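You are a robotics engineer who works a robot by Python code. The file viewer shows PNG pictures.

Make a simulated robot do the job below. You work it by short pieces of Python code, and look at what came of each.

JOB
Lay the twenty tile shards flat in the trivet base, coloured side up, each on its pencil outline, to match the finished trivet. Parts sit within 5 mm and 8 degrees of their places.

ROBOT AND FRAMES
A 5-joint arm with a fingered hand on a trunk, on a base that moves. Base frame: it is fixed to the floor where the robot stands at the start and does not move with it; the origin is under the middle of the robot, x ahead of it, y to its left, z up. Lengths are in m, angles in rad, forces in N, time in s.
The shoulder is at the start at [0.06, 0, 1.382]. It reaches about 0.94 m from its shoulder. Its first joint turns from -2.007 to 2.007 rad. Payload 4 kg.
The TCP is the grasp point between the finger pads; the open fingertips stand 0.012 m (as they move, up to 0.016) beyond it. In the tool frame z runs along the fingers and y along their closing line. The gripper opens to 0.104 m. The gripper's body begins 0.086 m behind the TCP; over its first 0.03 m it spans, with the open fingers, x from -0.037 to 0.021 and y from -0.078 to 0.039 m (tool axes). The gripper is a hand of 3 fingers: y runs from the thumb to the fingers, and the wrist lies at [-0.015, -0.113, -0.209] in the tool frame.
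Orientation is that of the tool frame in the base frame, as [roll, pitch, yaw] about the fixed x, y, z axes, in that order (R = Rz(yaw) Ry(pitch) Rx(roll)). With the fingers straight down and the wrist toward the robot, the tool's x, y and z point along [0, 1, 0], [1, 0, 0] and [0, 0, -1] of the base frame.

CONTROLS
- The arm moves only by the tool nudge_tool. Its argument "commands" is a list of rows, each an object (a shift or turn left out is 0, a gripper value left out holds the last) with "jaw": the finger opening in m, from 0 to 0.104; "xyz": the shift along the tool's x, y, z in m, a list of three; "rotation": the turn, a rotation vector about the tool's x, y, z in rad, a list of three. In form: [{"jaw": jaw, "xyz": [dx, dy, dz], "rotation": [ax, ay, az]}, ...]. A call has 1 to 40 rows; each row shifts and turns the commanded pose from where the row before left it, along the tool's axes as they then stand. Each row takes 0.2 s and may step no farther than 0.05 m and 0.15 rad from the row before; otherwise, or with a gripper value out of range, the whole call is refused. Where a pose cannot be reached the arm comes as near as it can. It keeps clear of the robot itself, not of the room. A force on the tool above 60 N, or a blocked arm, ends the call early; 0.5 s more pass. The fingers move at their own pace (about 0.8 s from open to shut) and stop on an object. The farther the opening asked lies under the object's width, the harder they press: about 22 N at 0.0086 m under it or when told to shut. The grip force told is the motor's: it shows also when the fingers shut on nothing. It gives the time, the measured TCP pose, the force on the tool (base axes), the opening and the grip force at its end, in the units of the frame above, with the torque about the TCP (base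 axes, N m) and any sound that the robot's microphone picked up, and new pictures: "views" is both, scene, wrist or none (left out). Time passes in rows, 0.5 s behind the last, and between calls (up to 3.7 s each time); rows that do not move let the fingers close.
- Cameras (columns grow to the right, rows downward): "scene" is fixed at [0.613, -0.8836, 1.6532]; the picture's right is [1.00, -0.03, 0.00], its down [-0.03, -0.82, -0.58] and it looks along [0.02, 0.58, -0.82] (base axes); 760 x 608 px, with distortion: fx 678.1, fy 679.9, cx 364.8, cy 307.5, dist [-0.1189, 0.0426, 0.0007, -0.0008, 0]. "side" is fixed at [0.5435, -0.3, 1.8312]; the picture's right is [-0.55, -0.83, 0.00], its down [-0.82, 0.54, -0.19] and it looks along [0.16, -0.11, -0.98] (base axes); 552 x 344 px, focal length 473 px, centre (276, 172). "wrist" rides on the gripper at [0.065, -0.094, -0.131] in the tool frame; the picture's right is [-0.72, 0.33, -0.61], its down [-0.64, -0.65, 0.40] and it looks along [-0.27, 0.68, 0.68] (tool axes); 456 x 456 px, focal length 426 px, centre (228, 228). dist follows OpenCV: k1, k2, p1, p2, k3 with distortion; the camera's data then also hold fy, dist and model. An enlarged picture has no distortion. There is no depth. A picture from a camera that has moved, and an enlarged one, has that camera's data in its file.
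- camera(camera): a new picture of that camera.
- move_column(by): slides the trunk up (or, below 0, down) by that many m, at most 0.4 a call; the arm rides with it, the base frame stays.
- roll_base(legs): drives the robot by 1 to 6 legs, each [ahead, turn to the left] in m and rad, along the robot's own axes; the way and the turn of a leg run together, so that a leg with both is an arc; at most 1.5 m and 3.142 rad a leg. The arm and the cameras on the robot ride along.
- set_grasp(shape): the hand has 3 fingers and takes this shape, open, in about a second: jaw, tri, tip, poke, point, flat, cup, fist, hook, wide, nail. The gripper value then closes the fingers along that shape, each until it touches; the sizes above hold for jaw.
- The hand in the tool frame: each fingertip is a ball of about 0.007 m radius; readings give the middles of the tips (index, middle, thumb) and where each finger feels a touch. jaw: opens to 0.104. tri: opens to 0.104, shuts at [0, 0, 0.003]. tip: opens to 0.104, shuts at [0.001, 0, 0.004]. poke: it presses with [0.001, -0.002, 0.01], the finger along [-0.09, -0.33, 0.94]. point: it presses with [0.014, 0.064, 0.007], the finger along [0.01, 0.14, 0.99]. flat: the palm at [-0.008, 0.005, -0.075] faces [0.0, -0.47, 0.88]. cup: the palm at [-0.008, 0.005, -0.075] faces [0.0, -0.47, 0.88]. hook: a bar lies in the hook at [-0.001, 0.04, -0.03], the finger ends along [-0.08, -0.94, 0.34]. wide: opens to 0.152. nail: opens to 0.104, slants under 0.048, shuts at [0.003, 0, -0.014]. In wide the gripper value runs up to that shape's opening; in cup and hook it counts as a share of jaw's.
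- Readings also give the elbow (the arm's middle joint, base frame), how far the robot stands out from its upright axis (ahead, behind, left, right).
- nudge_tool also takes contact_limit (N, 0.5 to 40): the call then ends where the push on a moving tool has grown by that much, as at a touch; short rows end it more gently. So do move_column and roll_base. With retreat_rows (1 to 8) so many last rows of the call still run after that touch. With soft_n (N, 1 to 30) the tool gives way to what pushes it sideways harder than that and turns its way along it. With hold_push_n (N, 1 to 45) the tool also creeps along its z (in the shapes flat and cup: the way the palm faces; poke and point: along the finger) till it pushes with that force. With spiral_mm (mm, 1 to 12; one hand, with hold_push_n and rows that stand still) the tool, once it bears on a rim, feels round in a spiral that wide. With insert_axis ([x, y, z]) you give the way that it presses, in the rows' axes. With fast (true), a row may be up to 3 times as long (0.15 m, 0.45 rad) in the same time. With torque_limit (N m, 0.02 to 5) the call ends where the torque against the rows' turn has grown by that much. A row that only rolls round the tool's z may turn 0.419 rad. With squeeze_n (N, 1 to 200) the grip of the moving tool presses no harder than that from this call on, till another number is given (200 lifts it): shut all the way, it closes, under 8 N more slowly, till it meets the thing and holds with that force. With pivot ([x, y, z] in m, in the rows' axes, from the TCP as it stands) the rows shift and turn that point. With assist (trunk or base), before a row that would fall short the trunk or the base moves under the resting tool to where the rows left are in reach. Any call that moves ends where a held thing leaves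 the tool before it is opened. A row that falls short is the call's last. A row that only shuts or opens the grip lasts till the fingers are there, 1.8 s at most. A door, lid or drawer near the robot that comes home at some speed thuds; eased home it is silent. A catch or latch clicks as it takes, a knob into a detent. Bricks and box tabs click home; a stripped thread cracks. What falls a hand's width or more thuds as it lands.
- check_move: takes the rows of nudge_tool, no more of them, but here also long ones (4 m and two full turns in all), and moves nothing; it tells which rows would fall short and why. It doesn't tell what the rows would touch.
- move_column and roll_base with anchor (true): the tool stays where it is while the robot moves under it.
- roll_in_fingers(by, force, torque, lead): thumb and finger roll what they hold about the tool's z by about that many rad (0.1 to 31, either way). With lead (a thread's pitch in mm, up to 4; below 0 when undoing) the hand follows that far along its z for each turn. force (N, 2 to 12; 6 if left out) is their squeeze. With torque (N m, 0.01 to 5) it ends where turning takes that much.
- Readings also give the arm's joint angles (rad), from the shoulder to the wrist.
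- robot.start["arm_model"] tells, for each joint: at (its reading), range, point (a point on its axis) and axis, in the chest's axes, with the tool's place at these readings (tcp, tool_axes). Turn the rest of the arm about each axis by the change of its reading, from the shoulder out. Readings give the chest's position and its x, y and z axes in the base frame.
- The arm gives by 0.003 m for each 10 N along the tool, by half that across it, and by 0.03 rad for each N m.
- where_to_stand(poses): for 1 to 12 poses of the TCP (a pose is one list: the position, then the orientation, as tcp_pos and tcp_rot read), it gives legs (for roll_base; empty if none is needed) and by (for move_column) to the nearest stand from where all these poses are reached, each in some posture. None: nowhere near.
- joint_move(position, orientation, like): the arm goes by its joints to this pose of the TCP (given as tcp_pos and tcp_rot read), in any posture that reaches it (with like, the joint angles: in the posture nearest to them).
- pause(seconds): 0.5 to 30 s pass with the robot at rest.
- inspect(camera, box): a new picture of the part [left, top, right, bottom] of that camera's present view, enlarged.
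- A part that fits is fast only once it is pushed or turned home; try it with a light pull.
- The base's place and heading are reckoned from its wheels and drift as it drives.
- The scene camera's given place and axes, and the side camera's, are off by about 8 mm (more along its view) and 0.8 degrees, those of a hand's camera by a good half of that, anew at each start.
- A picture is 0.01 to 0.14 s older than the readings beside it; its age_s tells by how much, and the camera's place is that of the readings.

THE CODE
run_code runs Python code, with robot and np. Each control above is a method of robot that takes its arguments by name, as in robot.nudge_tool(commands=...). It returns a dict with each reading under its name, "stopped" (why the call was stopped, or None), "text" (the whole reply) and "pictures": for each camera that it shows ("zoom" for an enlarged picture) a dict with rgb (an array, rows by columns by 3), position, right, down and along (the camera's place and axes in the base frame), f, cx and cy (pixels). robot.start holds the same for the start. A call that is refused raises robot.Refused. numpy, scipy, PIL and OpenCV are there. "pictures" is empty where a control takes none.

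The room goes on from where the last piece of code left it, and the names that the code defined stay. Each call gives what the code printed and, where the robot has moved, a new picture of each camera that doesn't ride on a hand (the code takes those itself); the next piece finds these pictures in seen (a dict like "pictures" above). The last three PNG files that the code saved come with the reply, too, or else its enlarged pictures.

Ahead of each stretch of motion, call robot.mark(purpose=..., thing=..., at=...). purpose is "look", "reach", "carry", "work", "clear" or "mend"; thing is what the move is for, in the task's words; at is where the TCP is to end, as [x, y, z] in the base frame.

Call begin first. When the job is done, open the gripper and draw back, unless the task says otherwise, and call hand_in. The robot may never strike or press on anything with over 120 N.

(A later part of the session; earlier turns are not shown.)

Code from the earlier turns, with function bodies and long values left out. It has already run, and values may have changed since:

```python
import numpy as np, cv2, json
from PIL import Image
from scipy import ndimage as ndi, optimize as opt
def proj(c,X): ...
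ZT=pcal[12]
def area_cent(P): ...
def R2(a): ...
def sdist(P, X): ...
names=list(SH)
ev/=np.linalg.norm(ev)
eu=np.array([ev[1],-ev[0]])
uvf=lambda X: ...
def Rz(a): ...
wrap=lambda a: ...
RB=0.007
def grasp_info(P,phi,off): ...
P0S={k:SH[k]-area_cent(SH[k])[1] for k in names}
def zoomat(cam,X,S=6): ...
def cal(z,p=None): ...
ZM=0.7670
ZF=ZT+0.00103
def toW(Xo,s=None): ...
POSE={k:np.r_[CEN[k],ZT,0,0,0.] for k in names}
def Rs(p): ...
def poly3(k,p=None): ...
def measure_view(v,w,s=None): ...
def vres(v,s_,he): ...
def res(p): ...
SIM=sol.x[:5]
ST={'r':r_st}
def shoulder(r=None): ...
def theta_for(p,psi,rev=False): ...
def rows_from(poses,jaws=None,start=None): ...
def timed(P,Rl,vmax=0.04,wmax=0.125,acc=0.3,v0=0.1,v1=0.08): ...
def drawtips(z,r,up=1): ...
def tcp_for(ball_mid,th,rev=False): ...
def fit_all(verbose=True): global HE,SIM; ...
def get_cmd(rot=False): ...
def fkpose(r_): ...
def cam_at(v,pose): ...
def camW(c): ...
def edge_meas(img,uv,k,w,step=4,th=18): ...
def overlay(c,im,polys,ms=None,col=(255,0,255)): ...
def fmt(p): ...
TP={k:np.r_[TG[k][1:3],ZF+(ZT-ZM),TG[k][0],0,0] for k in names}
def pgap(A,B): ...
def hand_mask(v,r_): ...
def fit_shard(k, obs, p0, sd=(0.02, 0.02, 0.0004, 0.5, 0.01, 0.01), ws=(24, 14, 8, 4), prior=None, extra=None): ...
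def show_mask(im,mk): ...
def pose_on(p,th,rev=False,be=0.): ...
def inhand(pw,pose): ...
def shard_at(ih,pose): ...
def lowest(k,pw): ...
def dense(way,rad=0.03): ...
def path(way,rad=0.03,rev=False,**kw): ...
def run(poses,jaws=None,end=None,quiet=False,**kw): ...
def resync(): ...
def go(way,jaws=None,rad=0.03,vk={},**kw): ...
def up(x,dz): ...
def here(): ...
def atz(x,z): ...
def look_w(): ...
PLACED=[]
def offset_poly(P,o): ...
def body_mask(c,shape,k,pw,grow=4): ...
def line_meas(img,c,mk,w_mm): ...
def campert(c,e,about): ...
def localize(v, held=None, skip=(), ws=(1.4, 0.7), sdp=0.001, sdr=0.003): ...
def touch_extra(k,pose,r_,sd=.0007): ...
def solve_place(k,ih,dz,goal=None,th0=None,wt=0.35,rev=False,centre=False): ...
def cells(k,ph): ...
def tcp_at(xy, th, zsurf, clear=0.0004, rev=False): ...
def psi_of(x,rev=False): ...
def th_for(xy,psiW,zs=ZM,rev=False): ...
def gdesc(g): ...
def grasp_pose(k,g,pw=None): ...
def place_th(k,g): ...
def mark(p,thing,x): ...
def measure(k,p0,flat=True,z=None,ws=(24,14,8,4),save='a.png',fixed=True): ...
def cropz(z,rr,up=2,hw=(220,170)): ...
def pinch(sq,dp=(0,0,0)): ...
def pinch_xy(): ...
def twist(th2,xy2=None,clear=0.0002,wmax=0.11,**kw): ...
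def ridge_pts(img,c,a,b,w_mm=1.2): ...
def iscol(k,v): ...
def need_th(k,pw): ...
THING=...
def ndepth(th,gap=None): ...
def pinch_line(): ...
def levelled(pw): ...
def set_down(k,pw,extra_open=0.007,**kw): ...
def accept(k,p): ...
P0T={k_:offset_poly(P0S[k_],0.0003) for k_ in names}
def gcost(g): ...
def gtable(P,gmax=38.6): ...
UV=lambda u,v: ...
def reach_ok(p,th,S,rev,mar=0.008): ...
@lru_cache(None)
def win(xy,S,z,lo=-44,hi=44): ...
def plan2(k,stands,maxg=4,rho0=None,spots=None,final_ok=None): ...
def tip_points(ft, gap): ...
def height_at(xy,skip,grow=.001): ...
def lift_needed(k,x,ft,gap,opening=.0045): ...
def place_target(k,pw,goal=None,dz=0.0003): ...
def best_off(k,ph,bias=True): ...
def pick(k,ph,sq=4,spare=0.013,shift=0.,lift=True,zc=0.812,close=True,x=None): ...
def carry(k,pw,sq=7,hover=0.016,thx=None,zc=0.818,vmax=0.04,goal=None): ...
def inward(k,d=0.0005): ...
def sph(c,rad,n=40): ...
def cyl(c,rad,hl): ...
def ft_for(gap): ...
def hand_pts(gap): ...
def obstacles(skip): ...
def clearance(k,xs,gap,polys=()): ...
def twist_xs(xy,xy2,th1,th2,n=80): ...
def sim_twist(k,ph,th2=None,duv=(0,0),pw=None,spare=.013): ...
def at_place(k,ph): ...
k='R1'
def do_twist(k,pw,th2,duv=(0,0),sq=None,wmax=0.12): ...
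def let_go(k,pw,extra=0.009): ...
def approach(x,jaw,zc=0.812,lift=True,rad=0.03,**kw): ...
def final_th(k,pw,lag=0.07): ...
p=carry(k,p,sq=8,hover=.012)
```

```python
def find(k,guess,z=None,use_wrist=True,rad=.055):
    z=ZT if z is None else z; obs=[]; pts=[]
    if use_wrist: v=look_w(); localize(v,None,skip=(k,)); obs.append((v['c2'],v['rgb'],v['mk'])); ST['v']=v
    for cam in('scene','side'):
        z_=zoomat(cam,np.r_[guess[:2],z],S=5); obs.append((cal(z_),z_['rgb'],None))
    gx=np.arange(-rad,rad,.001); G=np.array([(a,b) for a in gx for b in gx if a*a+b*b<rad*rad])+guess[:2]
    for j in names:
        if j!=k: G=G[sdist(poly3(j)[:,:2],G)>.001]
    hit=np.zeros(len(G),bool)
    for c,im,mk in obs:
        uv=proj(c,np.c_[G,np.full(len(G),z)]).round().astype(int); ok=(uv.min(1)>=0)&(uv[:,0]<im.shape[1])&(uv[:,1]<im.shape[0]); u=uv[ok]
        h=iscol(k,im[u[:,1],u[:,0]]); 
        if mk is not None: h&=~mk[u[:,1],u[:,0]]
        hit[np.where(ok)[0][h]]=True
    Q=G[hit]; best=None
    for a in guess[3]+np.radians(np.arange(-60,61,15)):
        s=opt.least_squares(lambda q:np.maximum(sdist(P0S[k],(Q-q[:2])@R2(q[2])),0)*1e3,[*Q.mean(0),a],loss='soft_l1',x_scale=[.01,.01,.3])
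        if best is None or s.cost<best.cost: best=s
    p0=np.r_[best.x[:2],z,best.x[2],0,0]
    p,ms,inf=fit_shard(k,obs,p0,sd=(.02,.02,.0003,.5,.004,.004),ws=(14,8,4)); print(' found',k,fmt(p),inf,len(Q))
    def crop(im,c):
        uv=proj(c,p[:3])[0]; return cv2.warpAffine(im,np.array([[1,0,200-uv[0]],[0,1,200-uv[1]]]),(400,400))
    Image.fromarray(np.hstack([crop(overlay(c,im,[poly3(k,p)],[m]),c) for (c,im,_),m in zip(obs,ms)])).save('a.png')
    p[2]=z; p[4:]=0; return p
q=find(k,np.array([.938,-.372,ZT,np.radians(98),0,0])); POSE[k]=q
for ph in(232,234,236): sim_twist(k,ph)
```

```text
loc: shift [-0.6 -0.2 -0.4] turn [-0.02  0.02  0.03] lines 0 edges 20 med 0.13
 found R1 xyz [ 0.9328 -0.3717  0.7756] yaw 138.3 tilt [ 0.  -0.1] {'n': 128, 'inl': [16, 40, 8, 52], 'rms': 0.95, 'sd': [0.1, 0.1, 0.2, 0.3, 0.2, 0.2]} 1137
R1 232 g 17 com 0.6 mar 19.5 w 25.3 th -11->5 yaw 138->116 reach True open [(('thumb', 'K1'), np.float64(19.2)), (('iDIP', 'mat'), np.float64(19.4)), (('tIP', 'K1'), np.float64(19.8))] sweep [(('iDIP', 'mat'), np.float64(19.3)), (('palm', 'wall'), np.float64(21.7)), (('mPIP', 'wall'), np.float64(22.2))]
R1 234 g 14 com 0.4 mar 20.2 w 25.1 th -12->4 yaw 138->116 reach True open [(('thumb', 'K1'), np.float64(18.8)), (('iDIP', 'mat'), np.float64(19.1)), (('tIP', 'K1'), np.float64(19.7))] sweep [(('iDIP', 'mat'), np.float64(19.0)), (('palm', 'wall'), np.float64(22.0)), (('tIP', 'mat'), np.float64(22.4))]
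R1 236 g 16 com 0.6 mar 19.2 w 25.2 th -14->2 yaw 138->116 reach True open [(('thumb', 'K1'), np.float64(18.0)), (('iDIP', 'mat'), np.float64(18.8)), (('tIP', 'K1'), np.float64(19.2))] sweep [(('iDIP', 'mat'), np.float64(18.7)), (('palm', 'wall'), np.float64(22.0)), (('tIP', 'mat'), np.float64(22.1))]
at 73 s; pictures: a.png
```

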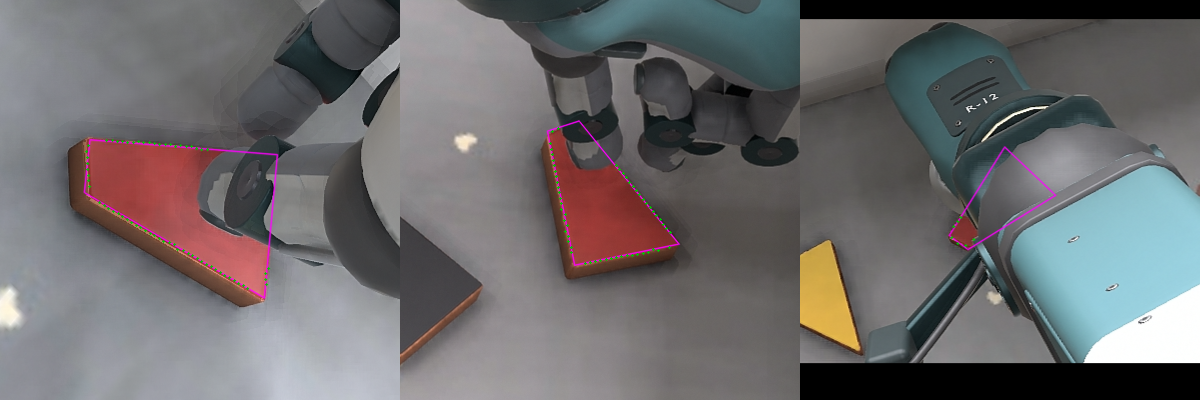

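```python
PRESS=-0.0002
def twist_xs(xy,xy2,th1,th2,n=80): return np.array([tcp_at(xy+(xy2-xy)*t,th1+(th2-th1)*t,ZM,PRESS) for t in np.linspace(0,1,n)])
def best_off(k,ph,bias=True,dth=0.):
    best=None
    for off in np.arange(-0.010,0.0101,0.00025):
        g=grasp_info(P0T[k],np.radians(ph),off)
        if g is None or g['mar']<0.003: continue
        g['cost']=gcost(g)
        if best is None or g['cost']<best['cost']: best=g
    if best and bias:
        d=np.array([-np.sin(best['phi']),np.cos(best['phi'])]); wedge=(best['n'][0]+best['n'][1])@d
        g=grasp_info(P0T[k],best['phi'],best['off']-wedge*0.0010+0.0016*dth)
        if g and g['mar']>.002: g['cost']=best['cost']; best=g
    return best
def pick(k,ph,th2=None,sq=5,spare=0.013,shift=0.,lift=True,zc=0.812,purpose='reach',thmax=49):
    g=best_off(k,ph); ST['gap']=g['w']; x,xy=grasp_pose(k,g)
    t2=place_th(k,g) if th2 is None else np.radians(th2)
    g=best_off(k,ph,dth=t2-x[3]); ST['gap']=g['w']; ST['g']=g; x,xy=grasp_pose(k,g); x[:2]+=shift*pose_on(x[:3],x[3])[:2,1]
    cl=clearance(k,[x],g['w']+spare); print(k,gdesc(g),'th %.1f -> %.1f'%(np.degrees(x[3]),np.degrees(t2)),cl[0])
    assert abs(np.degrees(x[3]))<thmax and cl[0][1]>2
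    mark(purpose,THING[k],x); r=approach(x,g['w']+spare,zc=zc,lift=lift)
    if r['stopped']: return None
    v=look_w(); localize(v,None,ws=(2.5,1.2,.8),sdp=.001); ST['v']=v
    e=v['e'][:3].copy(); e[:2]=np.clip(e[:2],-.002,.002); e[2]=np.clip(e[2],-.0012,.0012)
    dp=-e*[.8,.8,.6]+[0,0,PRESS-.0004]
    r=pinch(sq,dp)
    p0=POSE[k].copy(); p0[:2]+=shift*pose_on(x[:3],x[3])[:2,1]
    return measure(k,p0)
def final_th(k,pw):
    t=need_th(k,pw); d=t-ST['th']; return t+d*.04+np.sign(d)*np.radians(1.8)*min(1,abs(d)/.3)
def approach(x,jaw,zc=0.812,lift=True,rad=0.03,**kw):
    h=here()
    if lift=='hop': z=max(h[2],x[2]+.019) if h[2]>x[2]+.015 else max(h[2],x[2])+0.019; way=([atz(h,z)] if z>h[2]+.003 else [])+[atz(x,z),x]; rad=0.008; kw=dict(wmax=.14,vmax=.02)
    else: way=([atz(h,zc)] if lift else [])+[atz(x,zc-.008),x]
    ps=path(way,rad,**kw); js=[None]*len(ps)
    i0=next((i for i,(p,_) in enumerate(ps) if p[2]>min(h[2],x[2]+.002)+.014),0) if lift=='hop' else next((i for i,(p,_) in enumerate(ps) if p[2]>h[2]+.014),0)
    js[min(i0+1,len(ps)-1) if i0 else 0]=jaw
    return run(ps,js,end=x)
def carry(k,pw,hover=0.016,zc=0.818,vmax=0.04,goal=None):
    pw=pw.copy(); pw[2]=ZT; pw[4:]=0
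    th2=need_th(k,pw); h=here(); xy=pinch_xy()
    if abs(th2-h[3])>np.radians(2.5):
        h2=tcp_at(xy,th2,ZM); h2[2]=h[2]+ndepth(th2)-ndepth(h[3]); dps=wrap(psi_of(h2)-psi_of(h))
        pw[:2]=xy+R2(dps)@(pw[:2]-xy); pw[3]+=dps; ih=inhand(pw,(h2[:3],pose_on(h2[:3],h2[3]))); 
        pre=path([h2],wmax=.08,v0=.3,v1=.3)
    else: h2=h; ih=inhand(pw,ST['cmd']); pre=[]
    x,s_=solve_place(k,ih,hover,th0=h2[3],goal=goal,centre=True,wt=.2); x[4]=0; print('  extra roll %.1f, place th %.1f'%(np.degrees(h2[3]-h[3]),np.degrees(x[3])))
    keep=dict(ST)
    if pre: ST['cmd']=pre[-1]; ST['th'],ST['be']=h2[3],h2[4]
    ps=pre+path([atz(h2,zc),atz(x,zc+.006),x],vmax=vmax,acc=.2,v0=.03); ST.update(keep)
    mark('carry',THING[k],up(x,-hover)); r=run(ps,end=x); ST['ih']=ih
    if r['stopped']: return None
    return measure(k,shard_at(ih,ST['cmd']),flat=False)
p=pick(k,233,lift='hop',purpose='mend')
if p is not None and ST['r']['gripper_force']>2: p=do_twist(k,p,final_th(k,p)); print(np.degrees([need_th(k,p),ST['th']]))
```

```text
R1 g 16 com 0.2 mar 20.4 w 25.0 th -11.5 -> 4.5 (('thumb', 'K1'), np.float64(19.2))
t 75.3 n8 err [-1.   0.2 -0. ] [-0.1  0.1 -0. ] F [-1.0, -0.4, 1.2] w 0.0382 g 0.0 tips [[-0.4, 26.4, 3.6], [-1.1, -27.1, 2.8]] touch [[2.4, 27.8, 11.8], None, None]  
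  loc: shift [-0.1  0.2 -0.7] turn [-0.02 -0.01  0.04] lines 0 edges 79 med 0.27
t 77.0 n2 err [-1.5  0.4  0.1] [-0.1  0.1 -0. ] F [0.3, 0.7, 0.6] w 0.0225 g 3.0 tips [[0.0, 17.1, 4.0], [-0.7, -19.3, 3.6]] touch [[-0.8, 13.3, 5.1], None, [-0.7, -12.8, 3.1]]  
  loc: shift [-0.8  0.4 -0.5] turn [-0.02 -0.01  0.01] lines 0 edges 52 med 0.13
  R1 xyz [ 0.9333 -0.3722  0.7757] yaw 138.2 tilt [-0.  -0.1] | d [ 0.6 -0.4 -0.1] -0.1 {'n': 116, 'inl': [19, 41, 7, 24], 'rms': 0.87, 'sd': [0.1, 0.1, 0.2, 0.3, 0.2, 0.2], 'per cam': [44, 72, 0]}
t 79.3 n9 err [-0.4 -1.   0.9] [-0.1 -0.1  0.1] F [-0.2, -0.5, 2.5] w 0.0198 g 2.7 tips [[0.0, 17.1, 4.0], [-0.3, -17.9, 3.1]] touch [[-0.3, 13.2, 3.6], None, [-2.0, -13.5, 4.1]]  
  hand turned -25.6
  loc: shift [-0.3 -0.2 -0.2] turn [-0.01  0.    0.01] lines 0 edges 17 med 0.11
  R1 xyz [ 0.9322 -0.3735  0.7753] yaw 114.9 tilt [-0.5 -2.9] | d [-0.3 -1.1 -0.3] 2.3 {'n': 115, 'inl': [28, 26, 8, 33], 'rms': 0.67, 'sd': [0.1, 0.1, 0.2, 0.4, 0.5, 0.8], 'per cam': [50, 57, 8]}
[6.28989445 6.88484497]
at 79 s; pictures: scene, side, a.png
```

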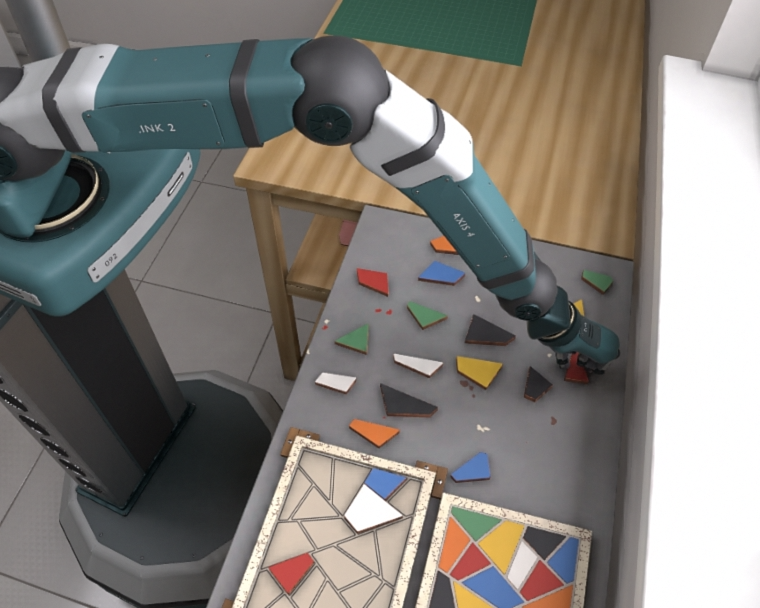

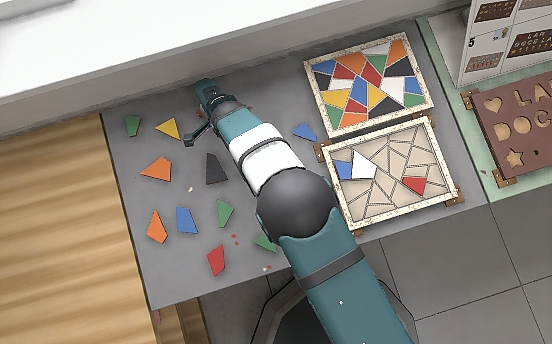

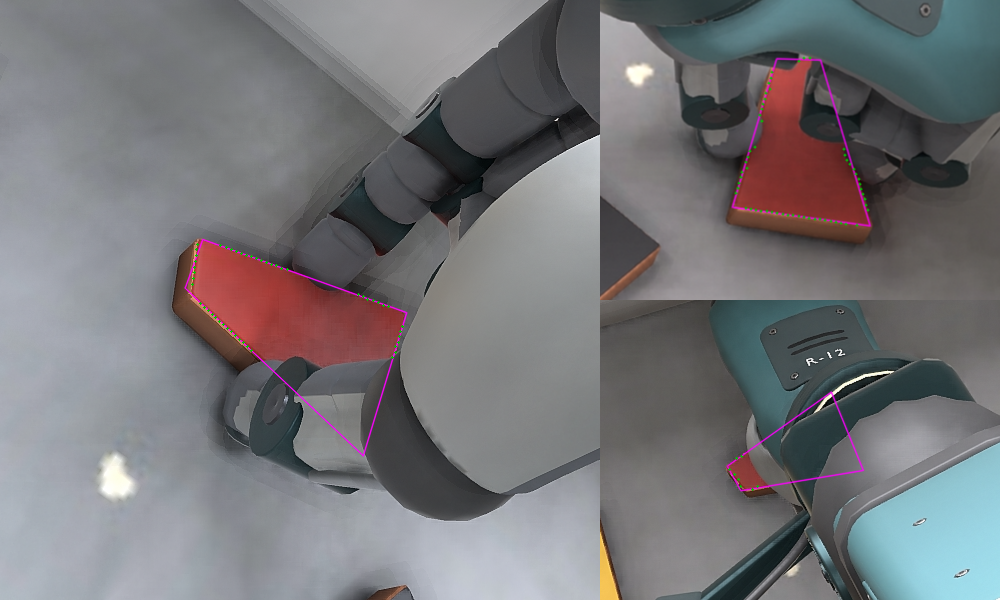

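```python
p=carry(k,p,hover=.013)
if p is not None: x=place_target(k,p)
```

```text
extra roll 0.0, place th 6.3
t 83.4 n19 err [ 1.6 -1.9 -0.7] [ 0.1  0.1 -0.1] F [-0.8, -0.2, -0.4] w 0.0198 g 3.6 tips [[0.0, 17.1, 4.0], [-0.2, -19.3, 2.7]] touch [[-0.6, 12.0, 3.3], None, [-1.1, -12.5, 4.0]]  
  loc: shift [-0.1 -1.5 -0.9] turn [-0.01  0.01 -0.  ] lines 134 edges 5 med 0.11
  R1 xyz [ 0.6055 -0.6918  0.7973] yaw 71.1 tilt [ 4.3 -7.6] | d [ 0.5 -1.2 -1.3] -2.1 {'n': 73, 'inl': [5, 29, 7, 25], 'rms': 0.85, 'sd': [0.2, 0.4, 0.6, 0.5, 0.8, 1.0], 'per cam': [48, 0, 25]}
  swing -8.7 deg, th 6.3 -> 4.9, shift [ -0.5   1.4 -11.9] tips need [0. 0.] bottom over floor at release 0.3 mm
at 83 s; pictures: scene, side, a.png
```

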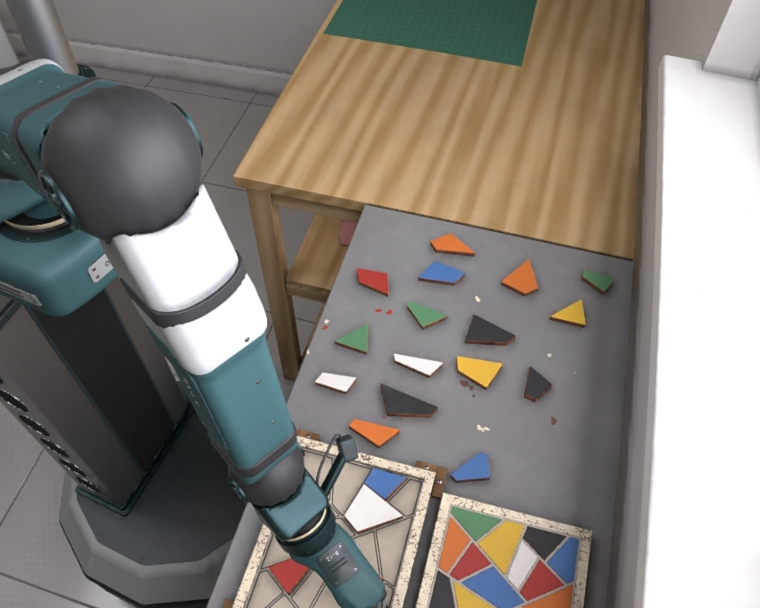

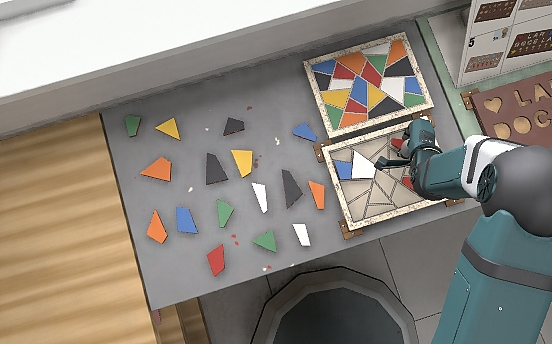

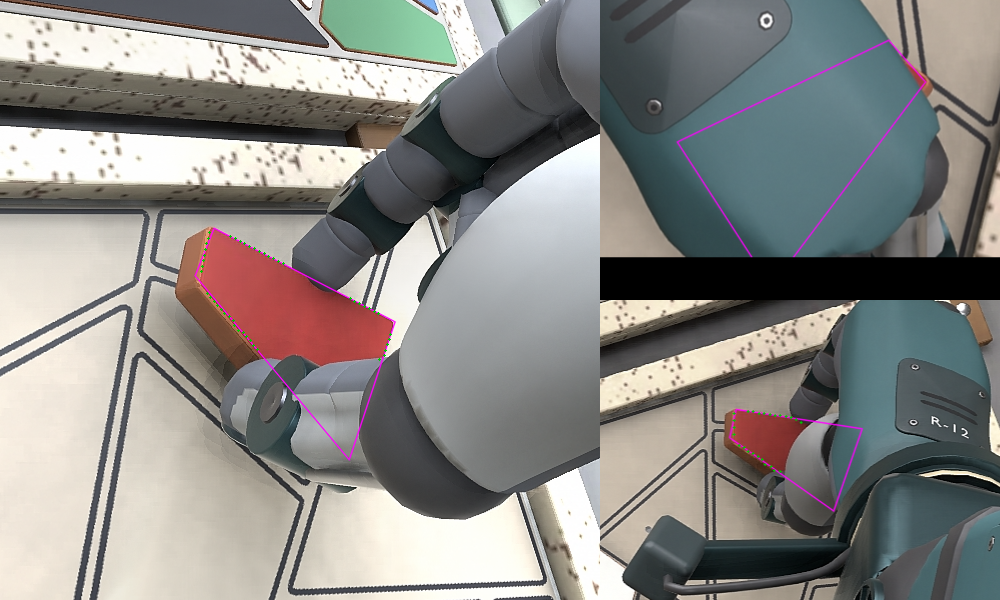

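```python
def lower(k,pw,goal=None):
    x=place_target(k,pw,goal=goal); h=here(); m=x.copy(); m[2]=x[2]+.6*(h[2]-x[2]); pl,_=levelled(pw); ih=inhand(pl if ST['fall']<.002 else pw,ST['cmd'])
    big=(np.linalg.norm((x-h)[:2])>.0008 or abs(x[3]-h[3])>.02) and h[2]-x[2]>.003
    ps=path([m,x] if big else [x],rad=.004,vmax=0.006,wmax=.06,v0=.4,v1=.3)
    mark('carry',THING[k],x); r=run(ps,end=x)
    p=measure(k,shard_at(ih,ST['cmd']),flat=False,ws=(14,8,4)); pl,_=levelled(p); goal=TP[k] if goal is None else goal
    ST['res']=np.r_[(pl-goal)[:2]*1e3,np.degrees(wrap(pl[3]-goal[3]))]; print('  held: off goal',np.round(ST['res'],1),'lowest %.1f'%((lowest(k,p)-ZF)*1e3)); return p
def release(k,extra=0.007):
    ft=np.array(ST['r']['fingertips']); gap=ft[0,1]-ft[2,1]-.0115
    mark('clear',THING[k],here()); r=run([ST['cmd']],jaws=[gap+extra])
    p=measure(k,TP[k],flat=False); print('  released: off',np.round((p-TP[k])[:3]*1e3,1),'%.1f deg'%np.degrees(wrap(p[3]-TP[k][3])))
    return measure(k,np.r_[p[:2],TP[k][2],p[3],0,0],ws=(8,4)) if abs(p[2]-TP[k][2])<.0015 and np.linalg.norm(p[4:])<.07 else None
def set_down(k,pw,goal=None,tol=1.0):
    p=lower(k,pw,goal)
    if np.linalg.norm(ST['res'][:2])>tol or abs(ST['res'][2])>2.2: p=lower(k,p,goal)
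    p=release(k)
    if p is not None: accept(k,p)
    return p
p=set_down(k,p)
```

```text
swing -8.7 deg, th 6.3 -> 4.9, shift [ -0.5   1.4 -11.9] tips need [0. 0.] bottom over floor at release 0.3 mm
t 84.6 n4 err [ 0.2 -1.7 -0.8] [-0.  -0.2 -0.2] F [-0.1, -0.1, 0.9] w 0.0198 g 2.8 tips [[0.0, 17.1, 4.0], [-0.2, -19.3, 2.7]] touch [[-1.2, 12.1, 4.2], None, [-1.3, -12.8, 3.6]]  
  loc: shift [-0.3 -1.3  0. ] turn [-0.02  0.    0.  ] lines 75 edges 6 med 0.31
  R1 xyz [ 0.6049 -0.6915  0.785 ] yaw 72.3 tilt [-0.4 -1.6] | d [ 0.  -0.9 -1. ] -0.9 {'n': 73, 'inl': [5, 28, 8, 19], 'rms': 0.52, 'sd': [0.2, 0.4, 0.6, 0.6, 0.8, 1.1], 'per cam': [49, 0, 24]}
  held: off goal [-0.  -0.9 -0.9] lowest -1.3
t 85.8 n1 err [ 0.2 -1.6 -0.9] [-0.  -0.2 -0.2] F [0.7, 0.3, 0.4] w 0.0308 g 0.0 tips [[0.3, 24.1, 5.2], [0.1, -24.1, 2.7]]   {'mean force': [0.04, -0.24, -0.25]}
  loc: shift [-0.4 -1.5  0.2] turn [ 0.   -0.02 -0.14] lines 141 edges 10 med 0.25
  R1 xyz [ 0.6043 -0.6911  0.7859] yaw 72.6 tilt [-0.7 -0.3] | d [-0.6 -0.4  0.3] -0.6 {'n': 92, 'inl': [9, 45, 6, 25], 'rms': 0.6, 'sd': [0.2, 0.4, 0.6, 0.6, 0.7, 1.2], 'per cam': [68, 0, 24]}
  released: off [-0.6 -0.4  0.3] -0.6 deg
  loc: shift [-0.4 -1.5  0.2] turn [ 0.01 -0.01 -0.15] lines 142 edges 10 med 0.25
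  R1 xyz [ 0.6043 -0.6912  0.7857] yaw 72.8 tilt [-0.1 -0. ] | d [ 0.  -0.1  0.1] 0.2 {'n': 92, 'inl': [9, 45, 5, 24], 'rms': 0.67, 'sd': [0.1, 0.2, 0.3, 0.4, 0.2, 0.2], 'per cam': [68, 0, 24]}
R1 placed, off [-0.6 -0.5] mm -0.4 deg 4
at 86 s; pictures: scene, side, a.png
```

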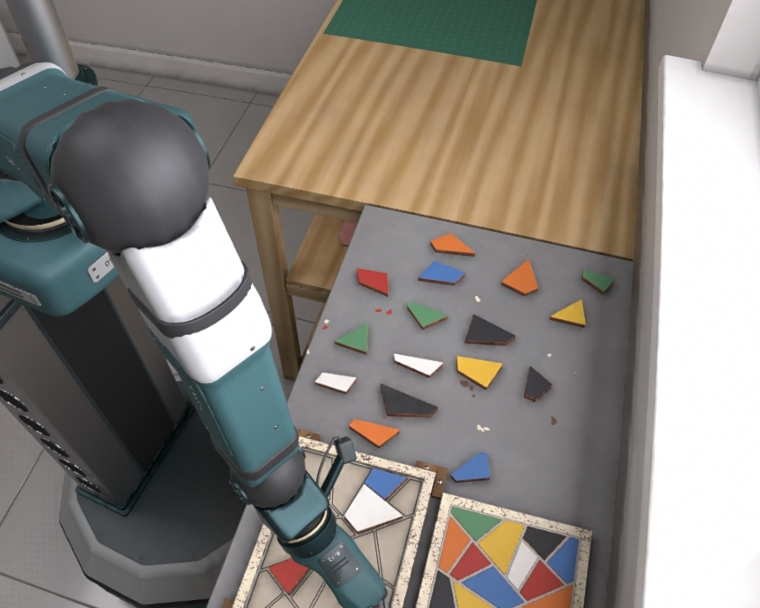

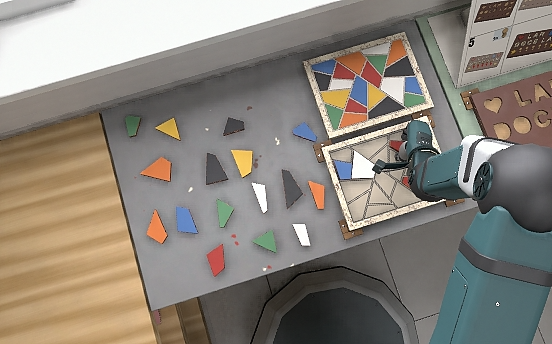

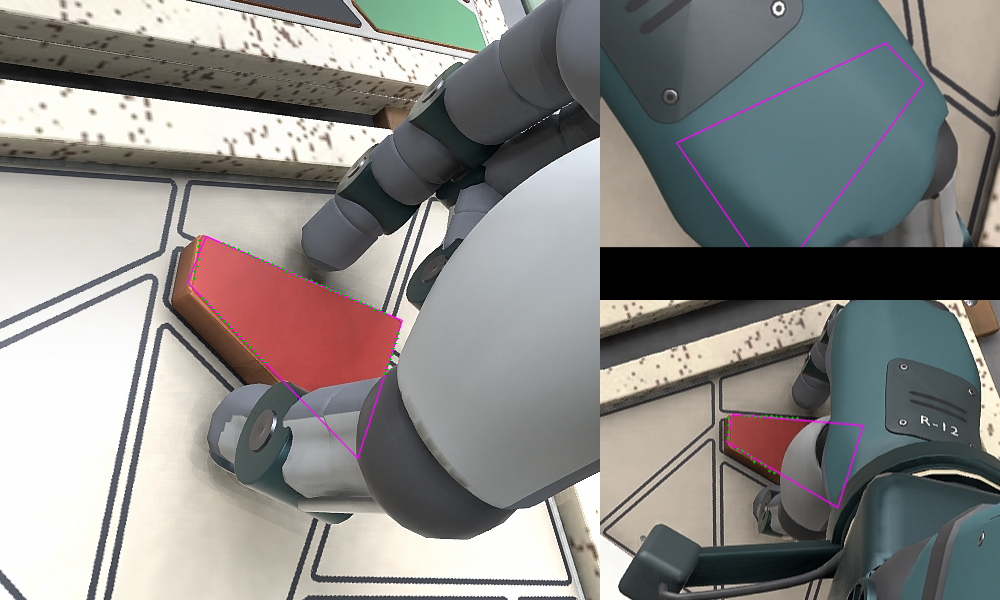

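```python
def clearance(k,xs,gap,polys=()):
    best={}; H=hand_pts(gap); OB=obstacles(k)
    def note(key,d):
        if d<best.get(key,1): best[key]=d
    for x in xs:
        R=pose_on(x[:3],x[3],False,x[4])
        for nm,P in H.items():
            Q=toW(x[:3]+P@R.T); uv=uvf(Q); note(nm+'-wall',.4765-uv[:,1].max())
            if nm not in('index','thumb'): note(nm+'-mat',(Q[:,2]-ZM).min())
            note(nm+'-wood',np.maximum(uv[:,0]-.0,Q[:,2]-ZM-.004).min())
            for j,B,z in OB: note(nm+'-'+j,np.maximum(sdist(B,Q[:,:2]),Q[:,2]-z).min())
    for P in polys:
        uv=uvf(P); note('shard-wall',.4765-uv[:,1].max()); note('shard-edge',uv[:,1].min()+.01); note('shard-wood',uv[:,0].min())
        for j,B,z in OB: note('shard-'+j,pgap(P,B))
    return [(a,float(round(b*1e3,1))) for a,b in sorted(best.items(),key=lambda t:t[1])[:2]]
def lagged(q,d=4): q=q.copy(); q[3]+=np.radians(d); return q
q=sim_twist('R2',6,44); sim_twist('R2',73,pw=lagged(q)); at_place('R2',73); sim_twist('R2',64)
print()
for ph in(18,22,26): sim_twist('O3',ph); at_place('O3',ph)
print()
q=sim_twist('K1',324,-44,(0,0)); sim_twist('K1',236,pw=lagged(q,-4)); 
for ph in(226,232,238): at_place('K1',ph)
print()
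q=sim_twist('Y2',348,-44); sim_twist('Y2',256,pw=lagged(q,-4)); at_place('Y2',256)
```

```text
R2 6 g 6 com 4.3 mar 6.0 w 47.6 th 8->44 yaw -1->-35 reach True open [('iDIP-B3', 15.3), ('index-B3', 19.5)] sweep [('mPIP-mat', 12.3), ('iDIP-mat', 12.7)]
R2 73 g 13 com 0.3 mar 17.5 w 33.3 th -18->23 yaw -31->-86 reach True open [('iDIP-mat', 17.9), ('tIP-mat', 21.3)] sweep [('iDIP-mat', 17.2), ('tIP-mat', 19.6)]
   place R2 73 g 13 com 0.3 mar 17.5 w 33.3 th 23 lift [0. 0.] reach True
R2 64 g 16 com 0.2 mar 13.6 w 33.5 th -41->33 yaw -1->-86 reach True open [('iDIP-mat', 11.8), ('tIP-mat', 15.4)] sweep [('iDIP-mat', 11.2), ('tIP-mat', 14.7)]

O3 18 g 26 com 1.6 mar 6.8 w 47.4 th 2->-8 yaw -0->14 reach True open [('tIP-B3', 16.2), ('thumb-B3', 17.3)] sweep [('thumb-B3', 10.8), ('tIP-B3', 14.1)]
   place O3 18 g 26 com 1.6 mar 6.8 w 47.4 th -8 lift [0.  7.1] reach True
O3 22 g 21 com 4.1 mar 6.8 w 45.9 th -1->-10 yaw -0->14 reach True open [('tIP-B3', 16.3), ('thumb-B3', 17.0)] sweep [('thumb-B3', 11.4), ('tIP-B3', 14.5)]
   place O3 22 g 21 com 4.1 mar 6.8 w 45.9 th -10 lift [0.  7.1] reach True
O3 26 g 16 com 6.4 mar 6.6 w 44.7 th -3->-13 yaw -0->13 reach True open [('tIP-B3', 16.6), ('thumb-B3', 16.6)] sweep [('thumb-B3', 11.1), ('tIP-B3', 15.2)]
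   place O3 26 g 16 com 6.4 mar 6.6 w 44.7 th -13 lift [0.  7.1] reach True

K1 324 g 20 com 0.6 mar 13.5 w 32.3 th 22->-44 yaw -0->74 reach True open [('iDIP-mat', 18.5), ('tIP-Y2', 20.2)] sweep [('iDIP-mat', 10.2), ('tIP-mat', 13.8)]
K1 236 g 16 com 0.4 mar 7.3 w 42.6 th 45->-17 yaw 70->139 reach True open [('mPIP-mat', 12.5), ('iDIP-mat', 13.2)] sweep [('mPIP-mat', 11.9), ('iDIP-mat', 12.6)]
   place K1 226 g 17 com 4.6 mar 6.6 w 41.2 th -9 lift [5.5 0. ] reach True
   place K1 232 g 11 com 1.2 mar 6.6 w 42.0 th -14 lift [4.7 0. ] reach True
   place K1 238 g 19 com 0.4 mar 8.4 w 42.7 th -19 lift [3.9 0. ] reach True

Y2 348 g 22 com 0.8 mar 10.6 w 59.1 th -1->-44 yaw 0->46 reach True open [('thumb-K3', 1.8), ('tIP-K3', 14.3)] sweep [('thumb-K3', 3.0), ('tIP-K3', 7.9)]
Y2 256 g 14 com 0.5 mar 20.1 w 37.2 th 52->-9 yaw 42->104 reach True open [('mPIP-mat', 8.2), ('mDIP-mat', 10.4)] sweep [('mPIP-mat', 7.6), ('mDIP-mat', 9.8)]
   place Y2 256 g 14 com 0.5 mar 20.1 w 37.2 th -9 lift [0. 0.] reach True
at 86 s; pictures: none, as the robot has not moved
```

```python
def held(): 
    t=ST['r'].get('touch') or [None]*3; return ST['r']['gripper_force']>1.5 and t[0] is not None and t[2] is not None
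def turn(k,ph,th2,duv=(0,0),lift=True,sq=4,**kw):
    p=pick(k,ph,th2,sq=sq,lift=lift,**kw)
    if p is None or not held(): print('NOT HELD'); return None
    p=do_twist(k,p,np.radians(th2),duv); return let_go(k,p)
def final_grip(k,ph,duv=(0,0),lift='hop',sq=5,**kw):
    p=pick(k,ph,None,sq=sq,lift=lift,**kw)
    if p is None or not held(): print('NOT HELD'); return None
    if abs(need_th(k,p)-ST['th'])>np.radians(3): p=do_twist(k,p,final_th(k,p),duv)
    pf=p.copy(); pf[4:]=0; m=(pinch_xy()-p[:2]); R=ST['cmd'][1]
    print('  need th %.1f at %.1f; pinch off centre x %.1f mm'%(np.degrees(need_th(k,p)),np.degrees(ST['th']),1e3*m@np.array([-R[1,1],R[0,1]]))); return p
k='R2'
q=turn(k,6,44)
if q is not None:
    sim_twist(k,73); p=final_grip(k,73)
```

```text
R2 g 6 com 5.3 mar 5.0 w 47.7 th 8.3 -> 44.0 ('iDIP-B3', 16.0)
t 89.9 n18 err [-1.3 -0.7 -0.9] [ 0.2 -0.1 -0.2] F [0.2, -0.1, 2.3] w 0.0595 g 0.0 tips [[0.1, 38.5, 3.9], [-0.4, -37.8, 2.7]] touch [None, None, [-5.4, -41.8, 11.0]]  
  loc: shift [-0.8  0.1 -0.7] turn [-0.    0.03 -0.12] lines 0 edges 77 med 0.57
t 91.5 n2 err [ 0.2  0.3 -0.7] [ 0.2  0.1 -0.2] F [0.1, -0.1, 0.9] w 0.0452 g 3.9 tips [[-0.5, 27.6, 2.9], [-0.5, -32.4, 2.9]] touch [[0.3, 21.8, 3.7], None, [-1.8, -25.8, 4.3]]  
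  loc: shift [-0.1 -0.  -0.6] turn [-0.01  0.07 -0.01] lines 0 edges 46 med 0.59
  R2 xyz [ 0.6307 -0.2011  0.7762] yaw -0.3 tilt [0.1 0.2] | d [-0.  -0.5  0.4] 0.3 {'n': 133, 'inl': [21, 30, 28, 43], 'rms': 0.61, 'sd': [0.1, 0.1, 0.1, 0.2, 0.2, 0.2], 'per cam': [62, 71, 0]}
t 94.2 n11 err [-0.8 -0.2  0.9] [-0.  -0.2  0. ] F [0.4, 0.3, -0.8] w 0.0438 g 3.7 tips [[-0.2, 27.5, 4.0], [0.3, -31.0, 3.6]] touch [[0.4, 22.2, 4.2], None, [0.7, -24.8, 2.3]]  
  hand turned -34.3
  loc: shift [ 0.3 -0.7  0.3] turn [-0.01 -0.01 -0.08] lines 0 edges 88 med 0.46
  R2 xyz [ 0.6287 -0.2005  0.7778] yaw -33.1 tilt [2.7 0.7] | d [1.  0.2 1.6] 1.6 {'n': 92, 'inl': [17, 10, 6, 50], 'rms': 0.87, 'sd': [0.2, 0.1, 0.4, 0.5, 0.7, 0.6], 'per cam': [63, 29, 0]}
t 95.4 n2 err [-0.8  0.   0.3] [-0.  -0.2  0. ] F [0.2, -0.2, 0.6] w 0.0569 g 0.1 tips [[0.3, 34.9, 3.7], [1.3, -35.5, 2.9]]   
  loc: shift [ 0.3 -0.4 -0.3] turn [-0.03  0.02 -0.05] lines 0 edges 88 med 0.44
  R2 xyz [ 0.6294 -0.2     0.7757] yaw -34.0 tilt [0.  0.1] | d [ 0.7  0.5 -0.1] -0.9 {'n': 103, 'inl': [15, 13, 16, 35], 'rms': 0.47, 'sd': [0.2, 0.1, 0.2, 0.3, 0.2, 0.2], 'per cam': [78, 25, 0]}
R2 73 g 13 com 0.3 mar 17.5 w 33.3 th -16->23 yaw -34->-86 reach True open [('iDIP-mat', 18.3), ('tIP-mat', 21.7)] sweep [('iDIP-mat', 17.6), ('tIP-mat', 19.6)]
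R2 g 13 com 0.8 mar 18.6 w 33.0 th -15.4 -> 23.1 ('iDIP-mat', 18.3)
t 99.1 n17 err [-1.4  0.5  0.5] [-0.   0.1  0.2] F [1.3, 0.2, 0.0] w 0.0455 g 0.1 tips [[-0.1, 30.3, 3.7], [-0.4, -30.8, 2.6]]   
  loc: shift [-0.3  0.6 -0.4] turn [ 0.    0.06 -0.01] lines 0 edges 49 med 0.58
t 100.8 n2 err [-0.2 -1.3  1.2] [-0.   0.1  0.2] F [-0.8, 0.6, -0.7] w 0.0294 g 5.1 tips [[0.3, 21.0, 4.0], [0.4, -22.9, 3.4]] touch [[0.1, 15.2, 3.5], None, [0.4, -17.9, 5.3]]  
  loc: shift [ 0.2  0.6 -0.1] turn [-0.01  0.01  0.04] lines 0 edges 16 med 0.48
  R2 xyz [ 0.6286 -0.2003  0.7763] yaw -33.6 tilt [ 0.1 -0. ] | d [-0.8 -0.2  0.5] 0.4 {'n': 164, 'inl': [35, 31, 45, 45], 'rms': 0.85, 'sd': [0.1, 0.1, 0.1, 0.3, 0.2, 0.2], 'per cam': [57, 76, 31]}
t 104.1 n14 err [-1.3 -1.8 -0. ] [-0.2 -0.   0. ] F [-0.1, -0.9, 0.6] w 0.0291 g 2.9 tips [[-0.2, 20.5, 4.6], [1.0, -23.7, 3.0]] touch [[-1.6, 14.8, 4.3], None, [-1.5, -18.1, 4.2]]  
  hand turned -56.0
  loc: shift [-0.6 -1.2 -0.3] turn [-0.14  0.05 -0.01] lines 0 edges 83 med 0.48
  R2 xyz [ 0.6264 -0.2019  0.7761] yaw -88.1 tilt [1.2 0.8] | d [-1.  -2.7 -0.2] 1.5 {'n': 82, 'inl': [18, 11, 26, 24], 'rms': 0.22, 'sd': [0.3, 0.1, 0.4, 0.5, 0.9, 0.6], 'per cam': [50, 32, 0]}
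  need th 25.4 at 26.9; pinch off centre x 3.9 mm
at 104 s; pictures: scene, side, a.png
```

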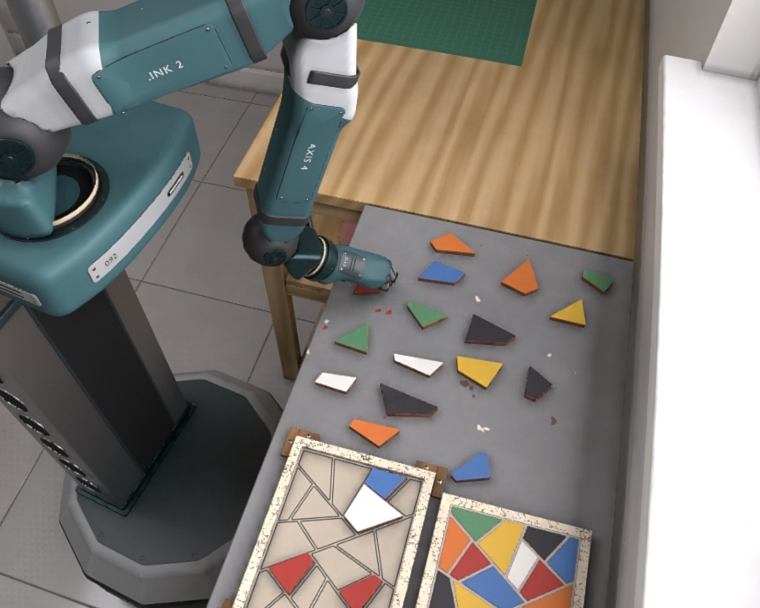

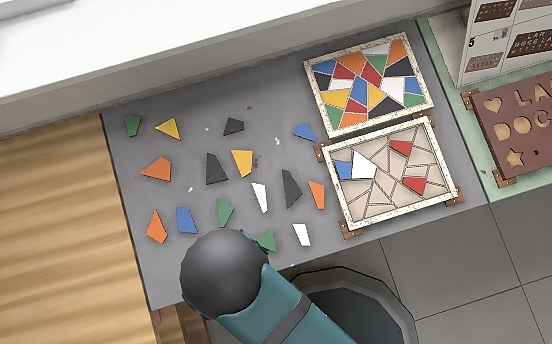

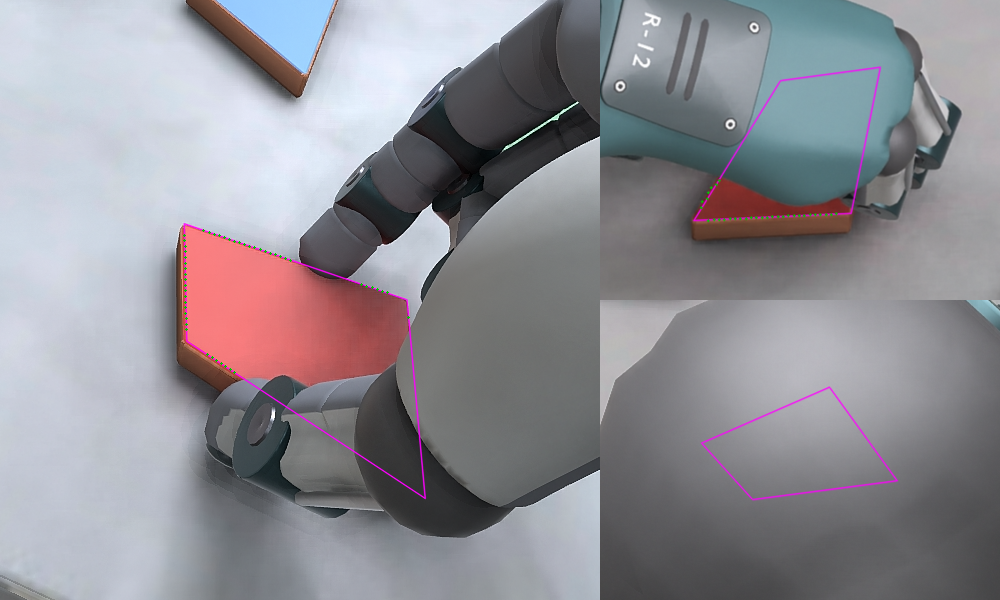

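```python
def contact_off(k,pw):
    # where the line through the two contacts passes the shard's centroid, along the tool's x (mm), and the wedge angle
    p,R=ST['v']['pose']; ft=np.array(ST['r']['fingertips']); c=toW(p+R@np.array([(ft[0,0]+ft[2,0])/4,0,.0036]))[:2]
    y=Rz(-SIM[3])@R[:,1]; phi=np.arctan2(y[1],y[0])-pw[3]; d=np.array([np.cos(phi),np.sin(phi)]); n=np.array([-d[1],d[0]])
    off=((c-pw[:2])@R2(pw[3]))@n; g=grasp_info(P0T[k],phi,off)
    if g is None: return np.nan,np.nan
    c1=off*n+(g['mid']@d+g['w']/2+RB)*d-RB*g['n'][0]; c2=off*n+(g['mid']@d-g['w']/2-RB)*d-RB*g['n'][1]
    t=(c1@d)/((c1-c2)@d); return ((c1+(c2-c1)*t)@n-area_cent(P0T[k])[1]@n)*1e3,np.degrees(g['g'])
def best_off(k,ph,bias=True,dth=0.):
    best=None
    for off in np.arange(-0.010,0.0101,0.00025):
        g=grasp_info(P0T[k],np.radians(ph),off)
        if g is None or g['mar']<0.003: continue
        g['cost']=gcost(g)+(g['com']/.002)**2*.15*ST.get('comw',0)
        if best is None or g['cost']<best['cost']: best=g
    if best and bias:
        d=np.array([-np.sin(best['phi']),np.cos(best['phi'])]); wedge=(best['n'][0]+best['n'][1])@d/2
        g=grasp_info(P0T[k],best['phi'],best['off']-wedge*(0.0020+0.010*abs(dth))+0.0008*dth)
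        if g and g['mar']>.002: g['cost']=best['cost']; best=g
    return best
def reseat(k,pw,shift_mm,down=0.0004,sq=5):
    ft=np.array(ST['r']['fingertips']); gap=ft[0,1]-ft[2,1]-.0115; p,R=ST['cmd']; n=np.array([-R[1,1],R[0,1],0]); p2=p+n*shift_mm*1e-3-[0,0,down]
    mark('reach',THING[k],p2); run([(p,R),(p2,R),(p2,R),(p2,R)],jaws=[gap+.006,None,None,0.0],squeeze_n=sq)
    q=pw.copy(); q[2]=ZT; q[4:]=0; q=measure(k,q); print('  contact off %.1f mm, wedge %.0f'%contact_off(k,q)); return q
co=contact_off(k,p); print(co)
p=reseat(k,p,-co[0]-0.3)
```

```text
(np.float64(1.4025493082340688), np.float64(10.532834026758069))
t 106.7 n4 err [-2.1  1.3  0.2] [-0.2 -0.   0. ] F [-0.2, 0.3, 3.2] w 0.0264 g 4.9 tips [[0.1, 19.2, 3.7], [1.0, -23.7, 3.0]] touch [[0.0, 13.7, 4.0], None, [-2.0, -20.3, 6.8]]  {'mean force': [-0.04, -0.04, 1.35]}
  loc: shift [-1.  -0.3  0. ] turn [-0.15  0.06  0.08] lines 0 edges 85 med 0.57
  R2 xyz [ 0.6248 -0.2018  0.7759] yaw -87.8 tilt [0. 0.] | d [-1.6  0.1  0.1] 0.3 {'n': 76, 'inl': [19, 10, 19, 24], 'rms': 0.48, 'sd': [0.2, 0.1, 0.2, 0.3, 0.2, 0.2], 'per cam': [52, 24, 0]}
  contact off 0.8 mm, wedge 10
at 107 s; pictures: scene, side, a.png
```

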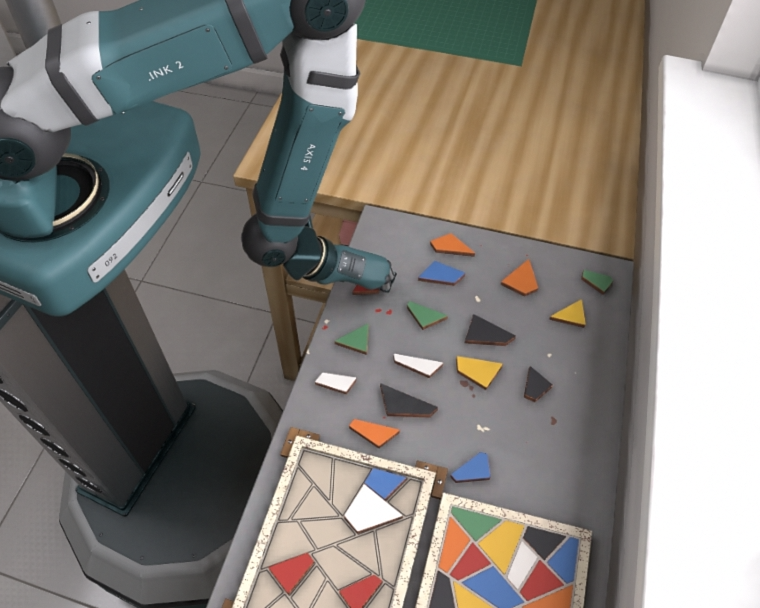

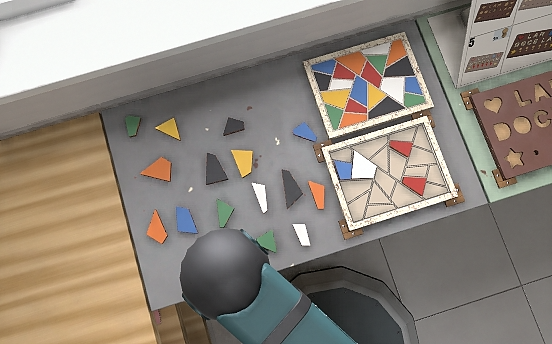

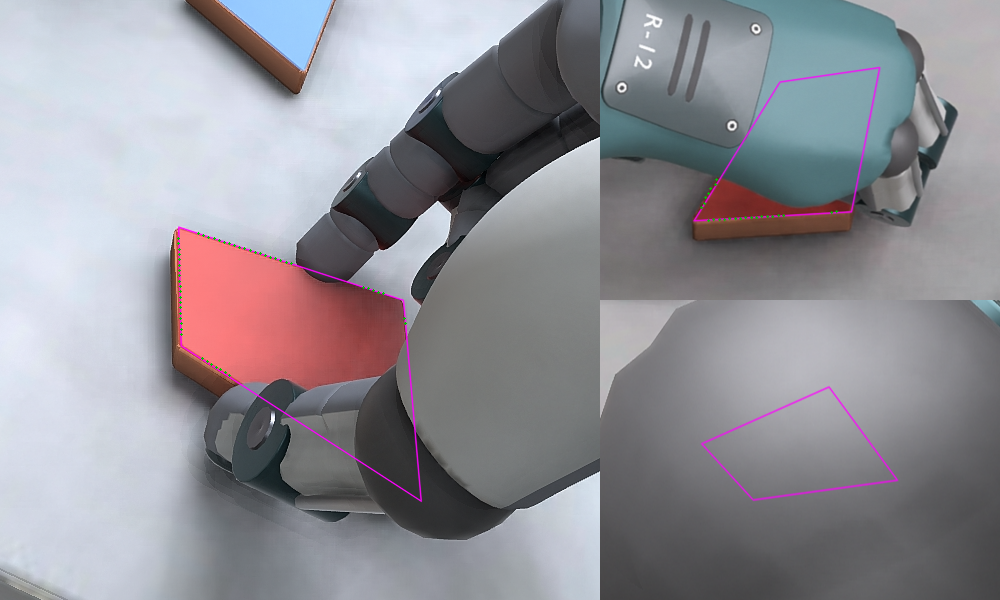

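```python
p=carry(k,p,hover=.016)
if p is not None: x=place_target(k,p)
```

```text
extra roll 0.0, place th 25.5
t 110.4 n18 err [ 4.8 13.8 22.4] [0.1 0.  1.5] F [-0.7, -0.3, -0.4] w 0.0086 g 0.0 tips [[2.0, 10.7, 4.3], [0.8, -14.5, 2.6]]  stopped in row 17: the held thing left the tool; the commanded pose is now the measured one
at 111 s; pictures: scene, side
```

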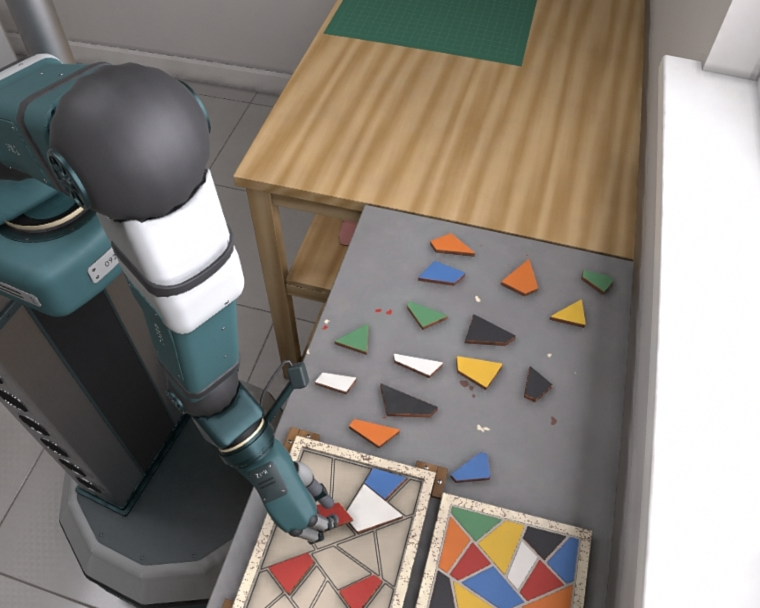

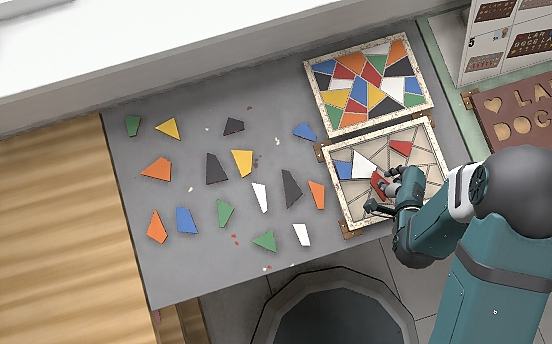

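```python
ZTB=TP[k][2]
q=find(k,np.array([.570,-.585,ZTB,TP[k][3],0,0]),z=ZTB); print(fmt(TP[k]))
v=ST['v']; Image.fromarray(overlay(v['c2'],v['rgb'],[poly3(k,q)]+[poly3(j) for j in PLACED])).save('b.png')
z_=zoomat('scene',POSE['W1'][:3]); z2_=zoomat('side',POSE['W1'][:3])
pp,ms,inf=fit_shard('W1',[(cal(z_),z_['rgb'],None),(cal(z2_),z2_['rgb'],None)],POSE['W1']); print('W1',np.round((pp-TP['W1'])[:3]*1e3,1),np.degrees(pp[3]-TP['W1'][3]),inf)
```

```text
loc: shift [-0.4 -1.2 -0.4] turn [0.02 0.08 0.05] lines 222 edges 85 med 0.20
 found R2 xyz [ 0.5597 -0.5984  0.7857] yaw -153.6 tilt [ 0. -0.] {'n': 123, 'inl': [17, 52, 4, 2], 'rms': 0.83, 'sd': [0.2, 0.1, 0.3, 0.3, 0.2, 0.2]} 1215
xyz [ 0.5618 -0.6119  0.7856] yaw -147.6 tilt [0. 0.]
W1 [-0.3  0.   0.2] -1.3073401534065825 {'n': 209, 'inl': [52, 14, 70, 72], 'rms': 0.72, 'sd': [0.1, 0.1, 0.2, 0.2, 0.4, 0.4]}
at 111 s; pictures: a.png, b.png
```

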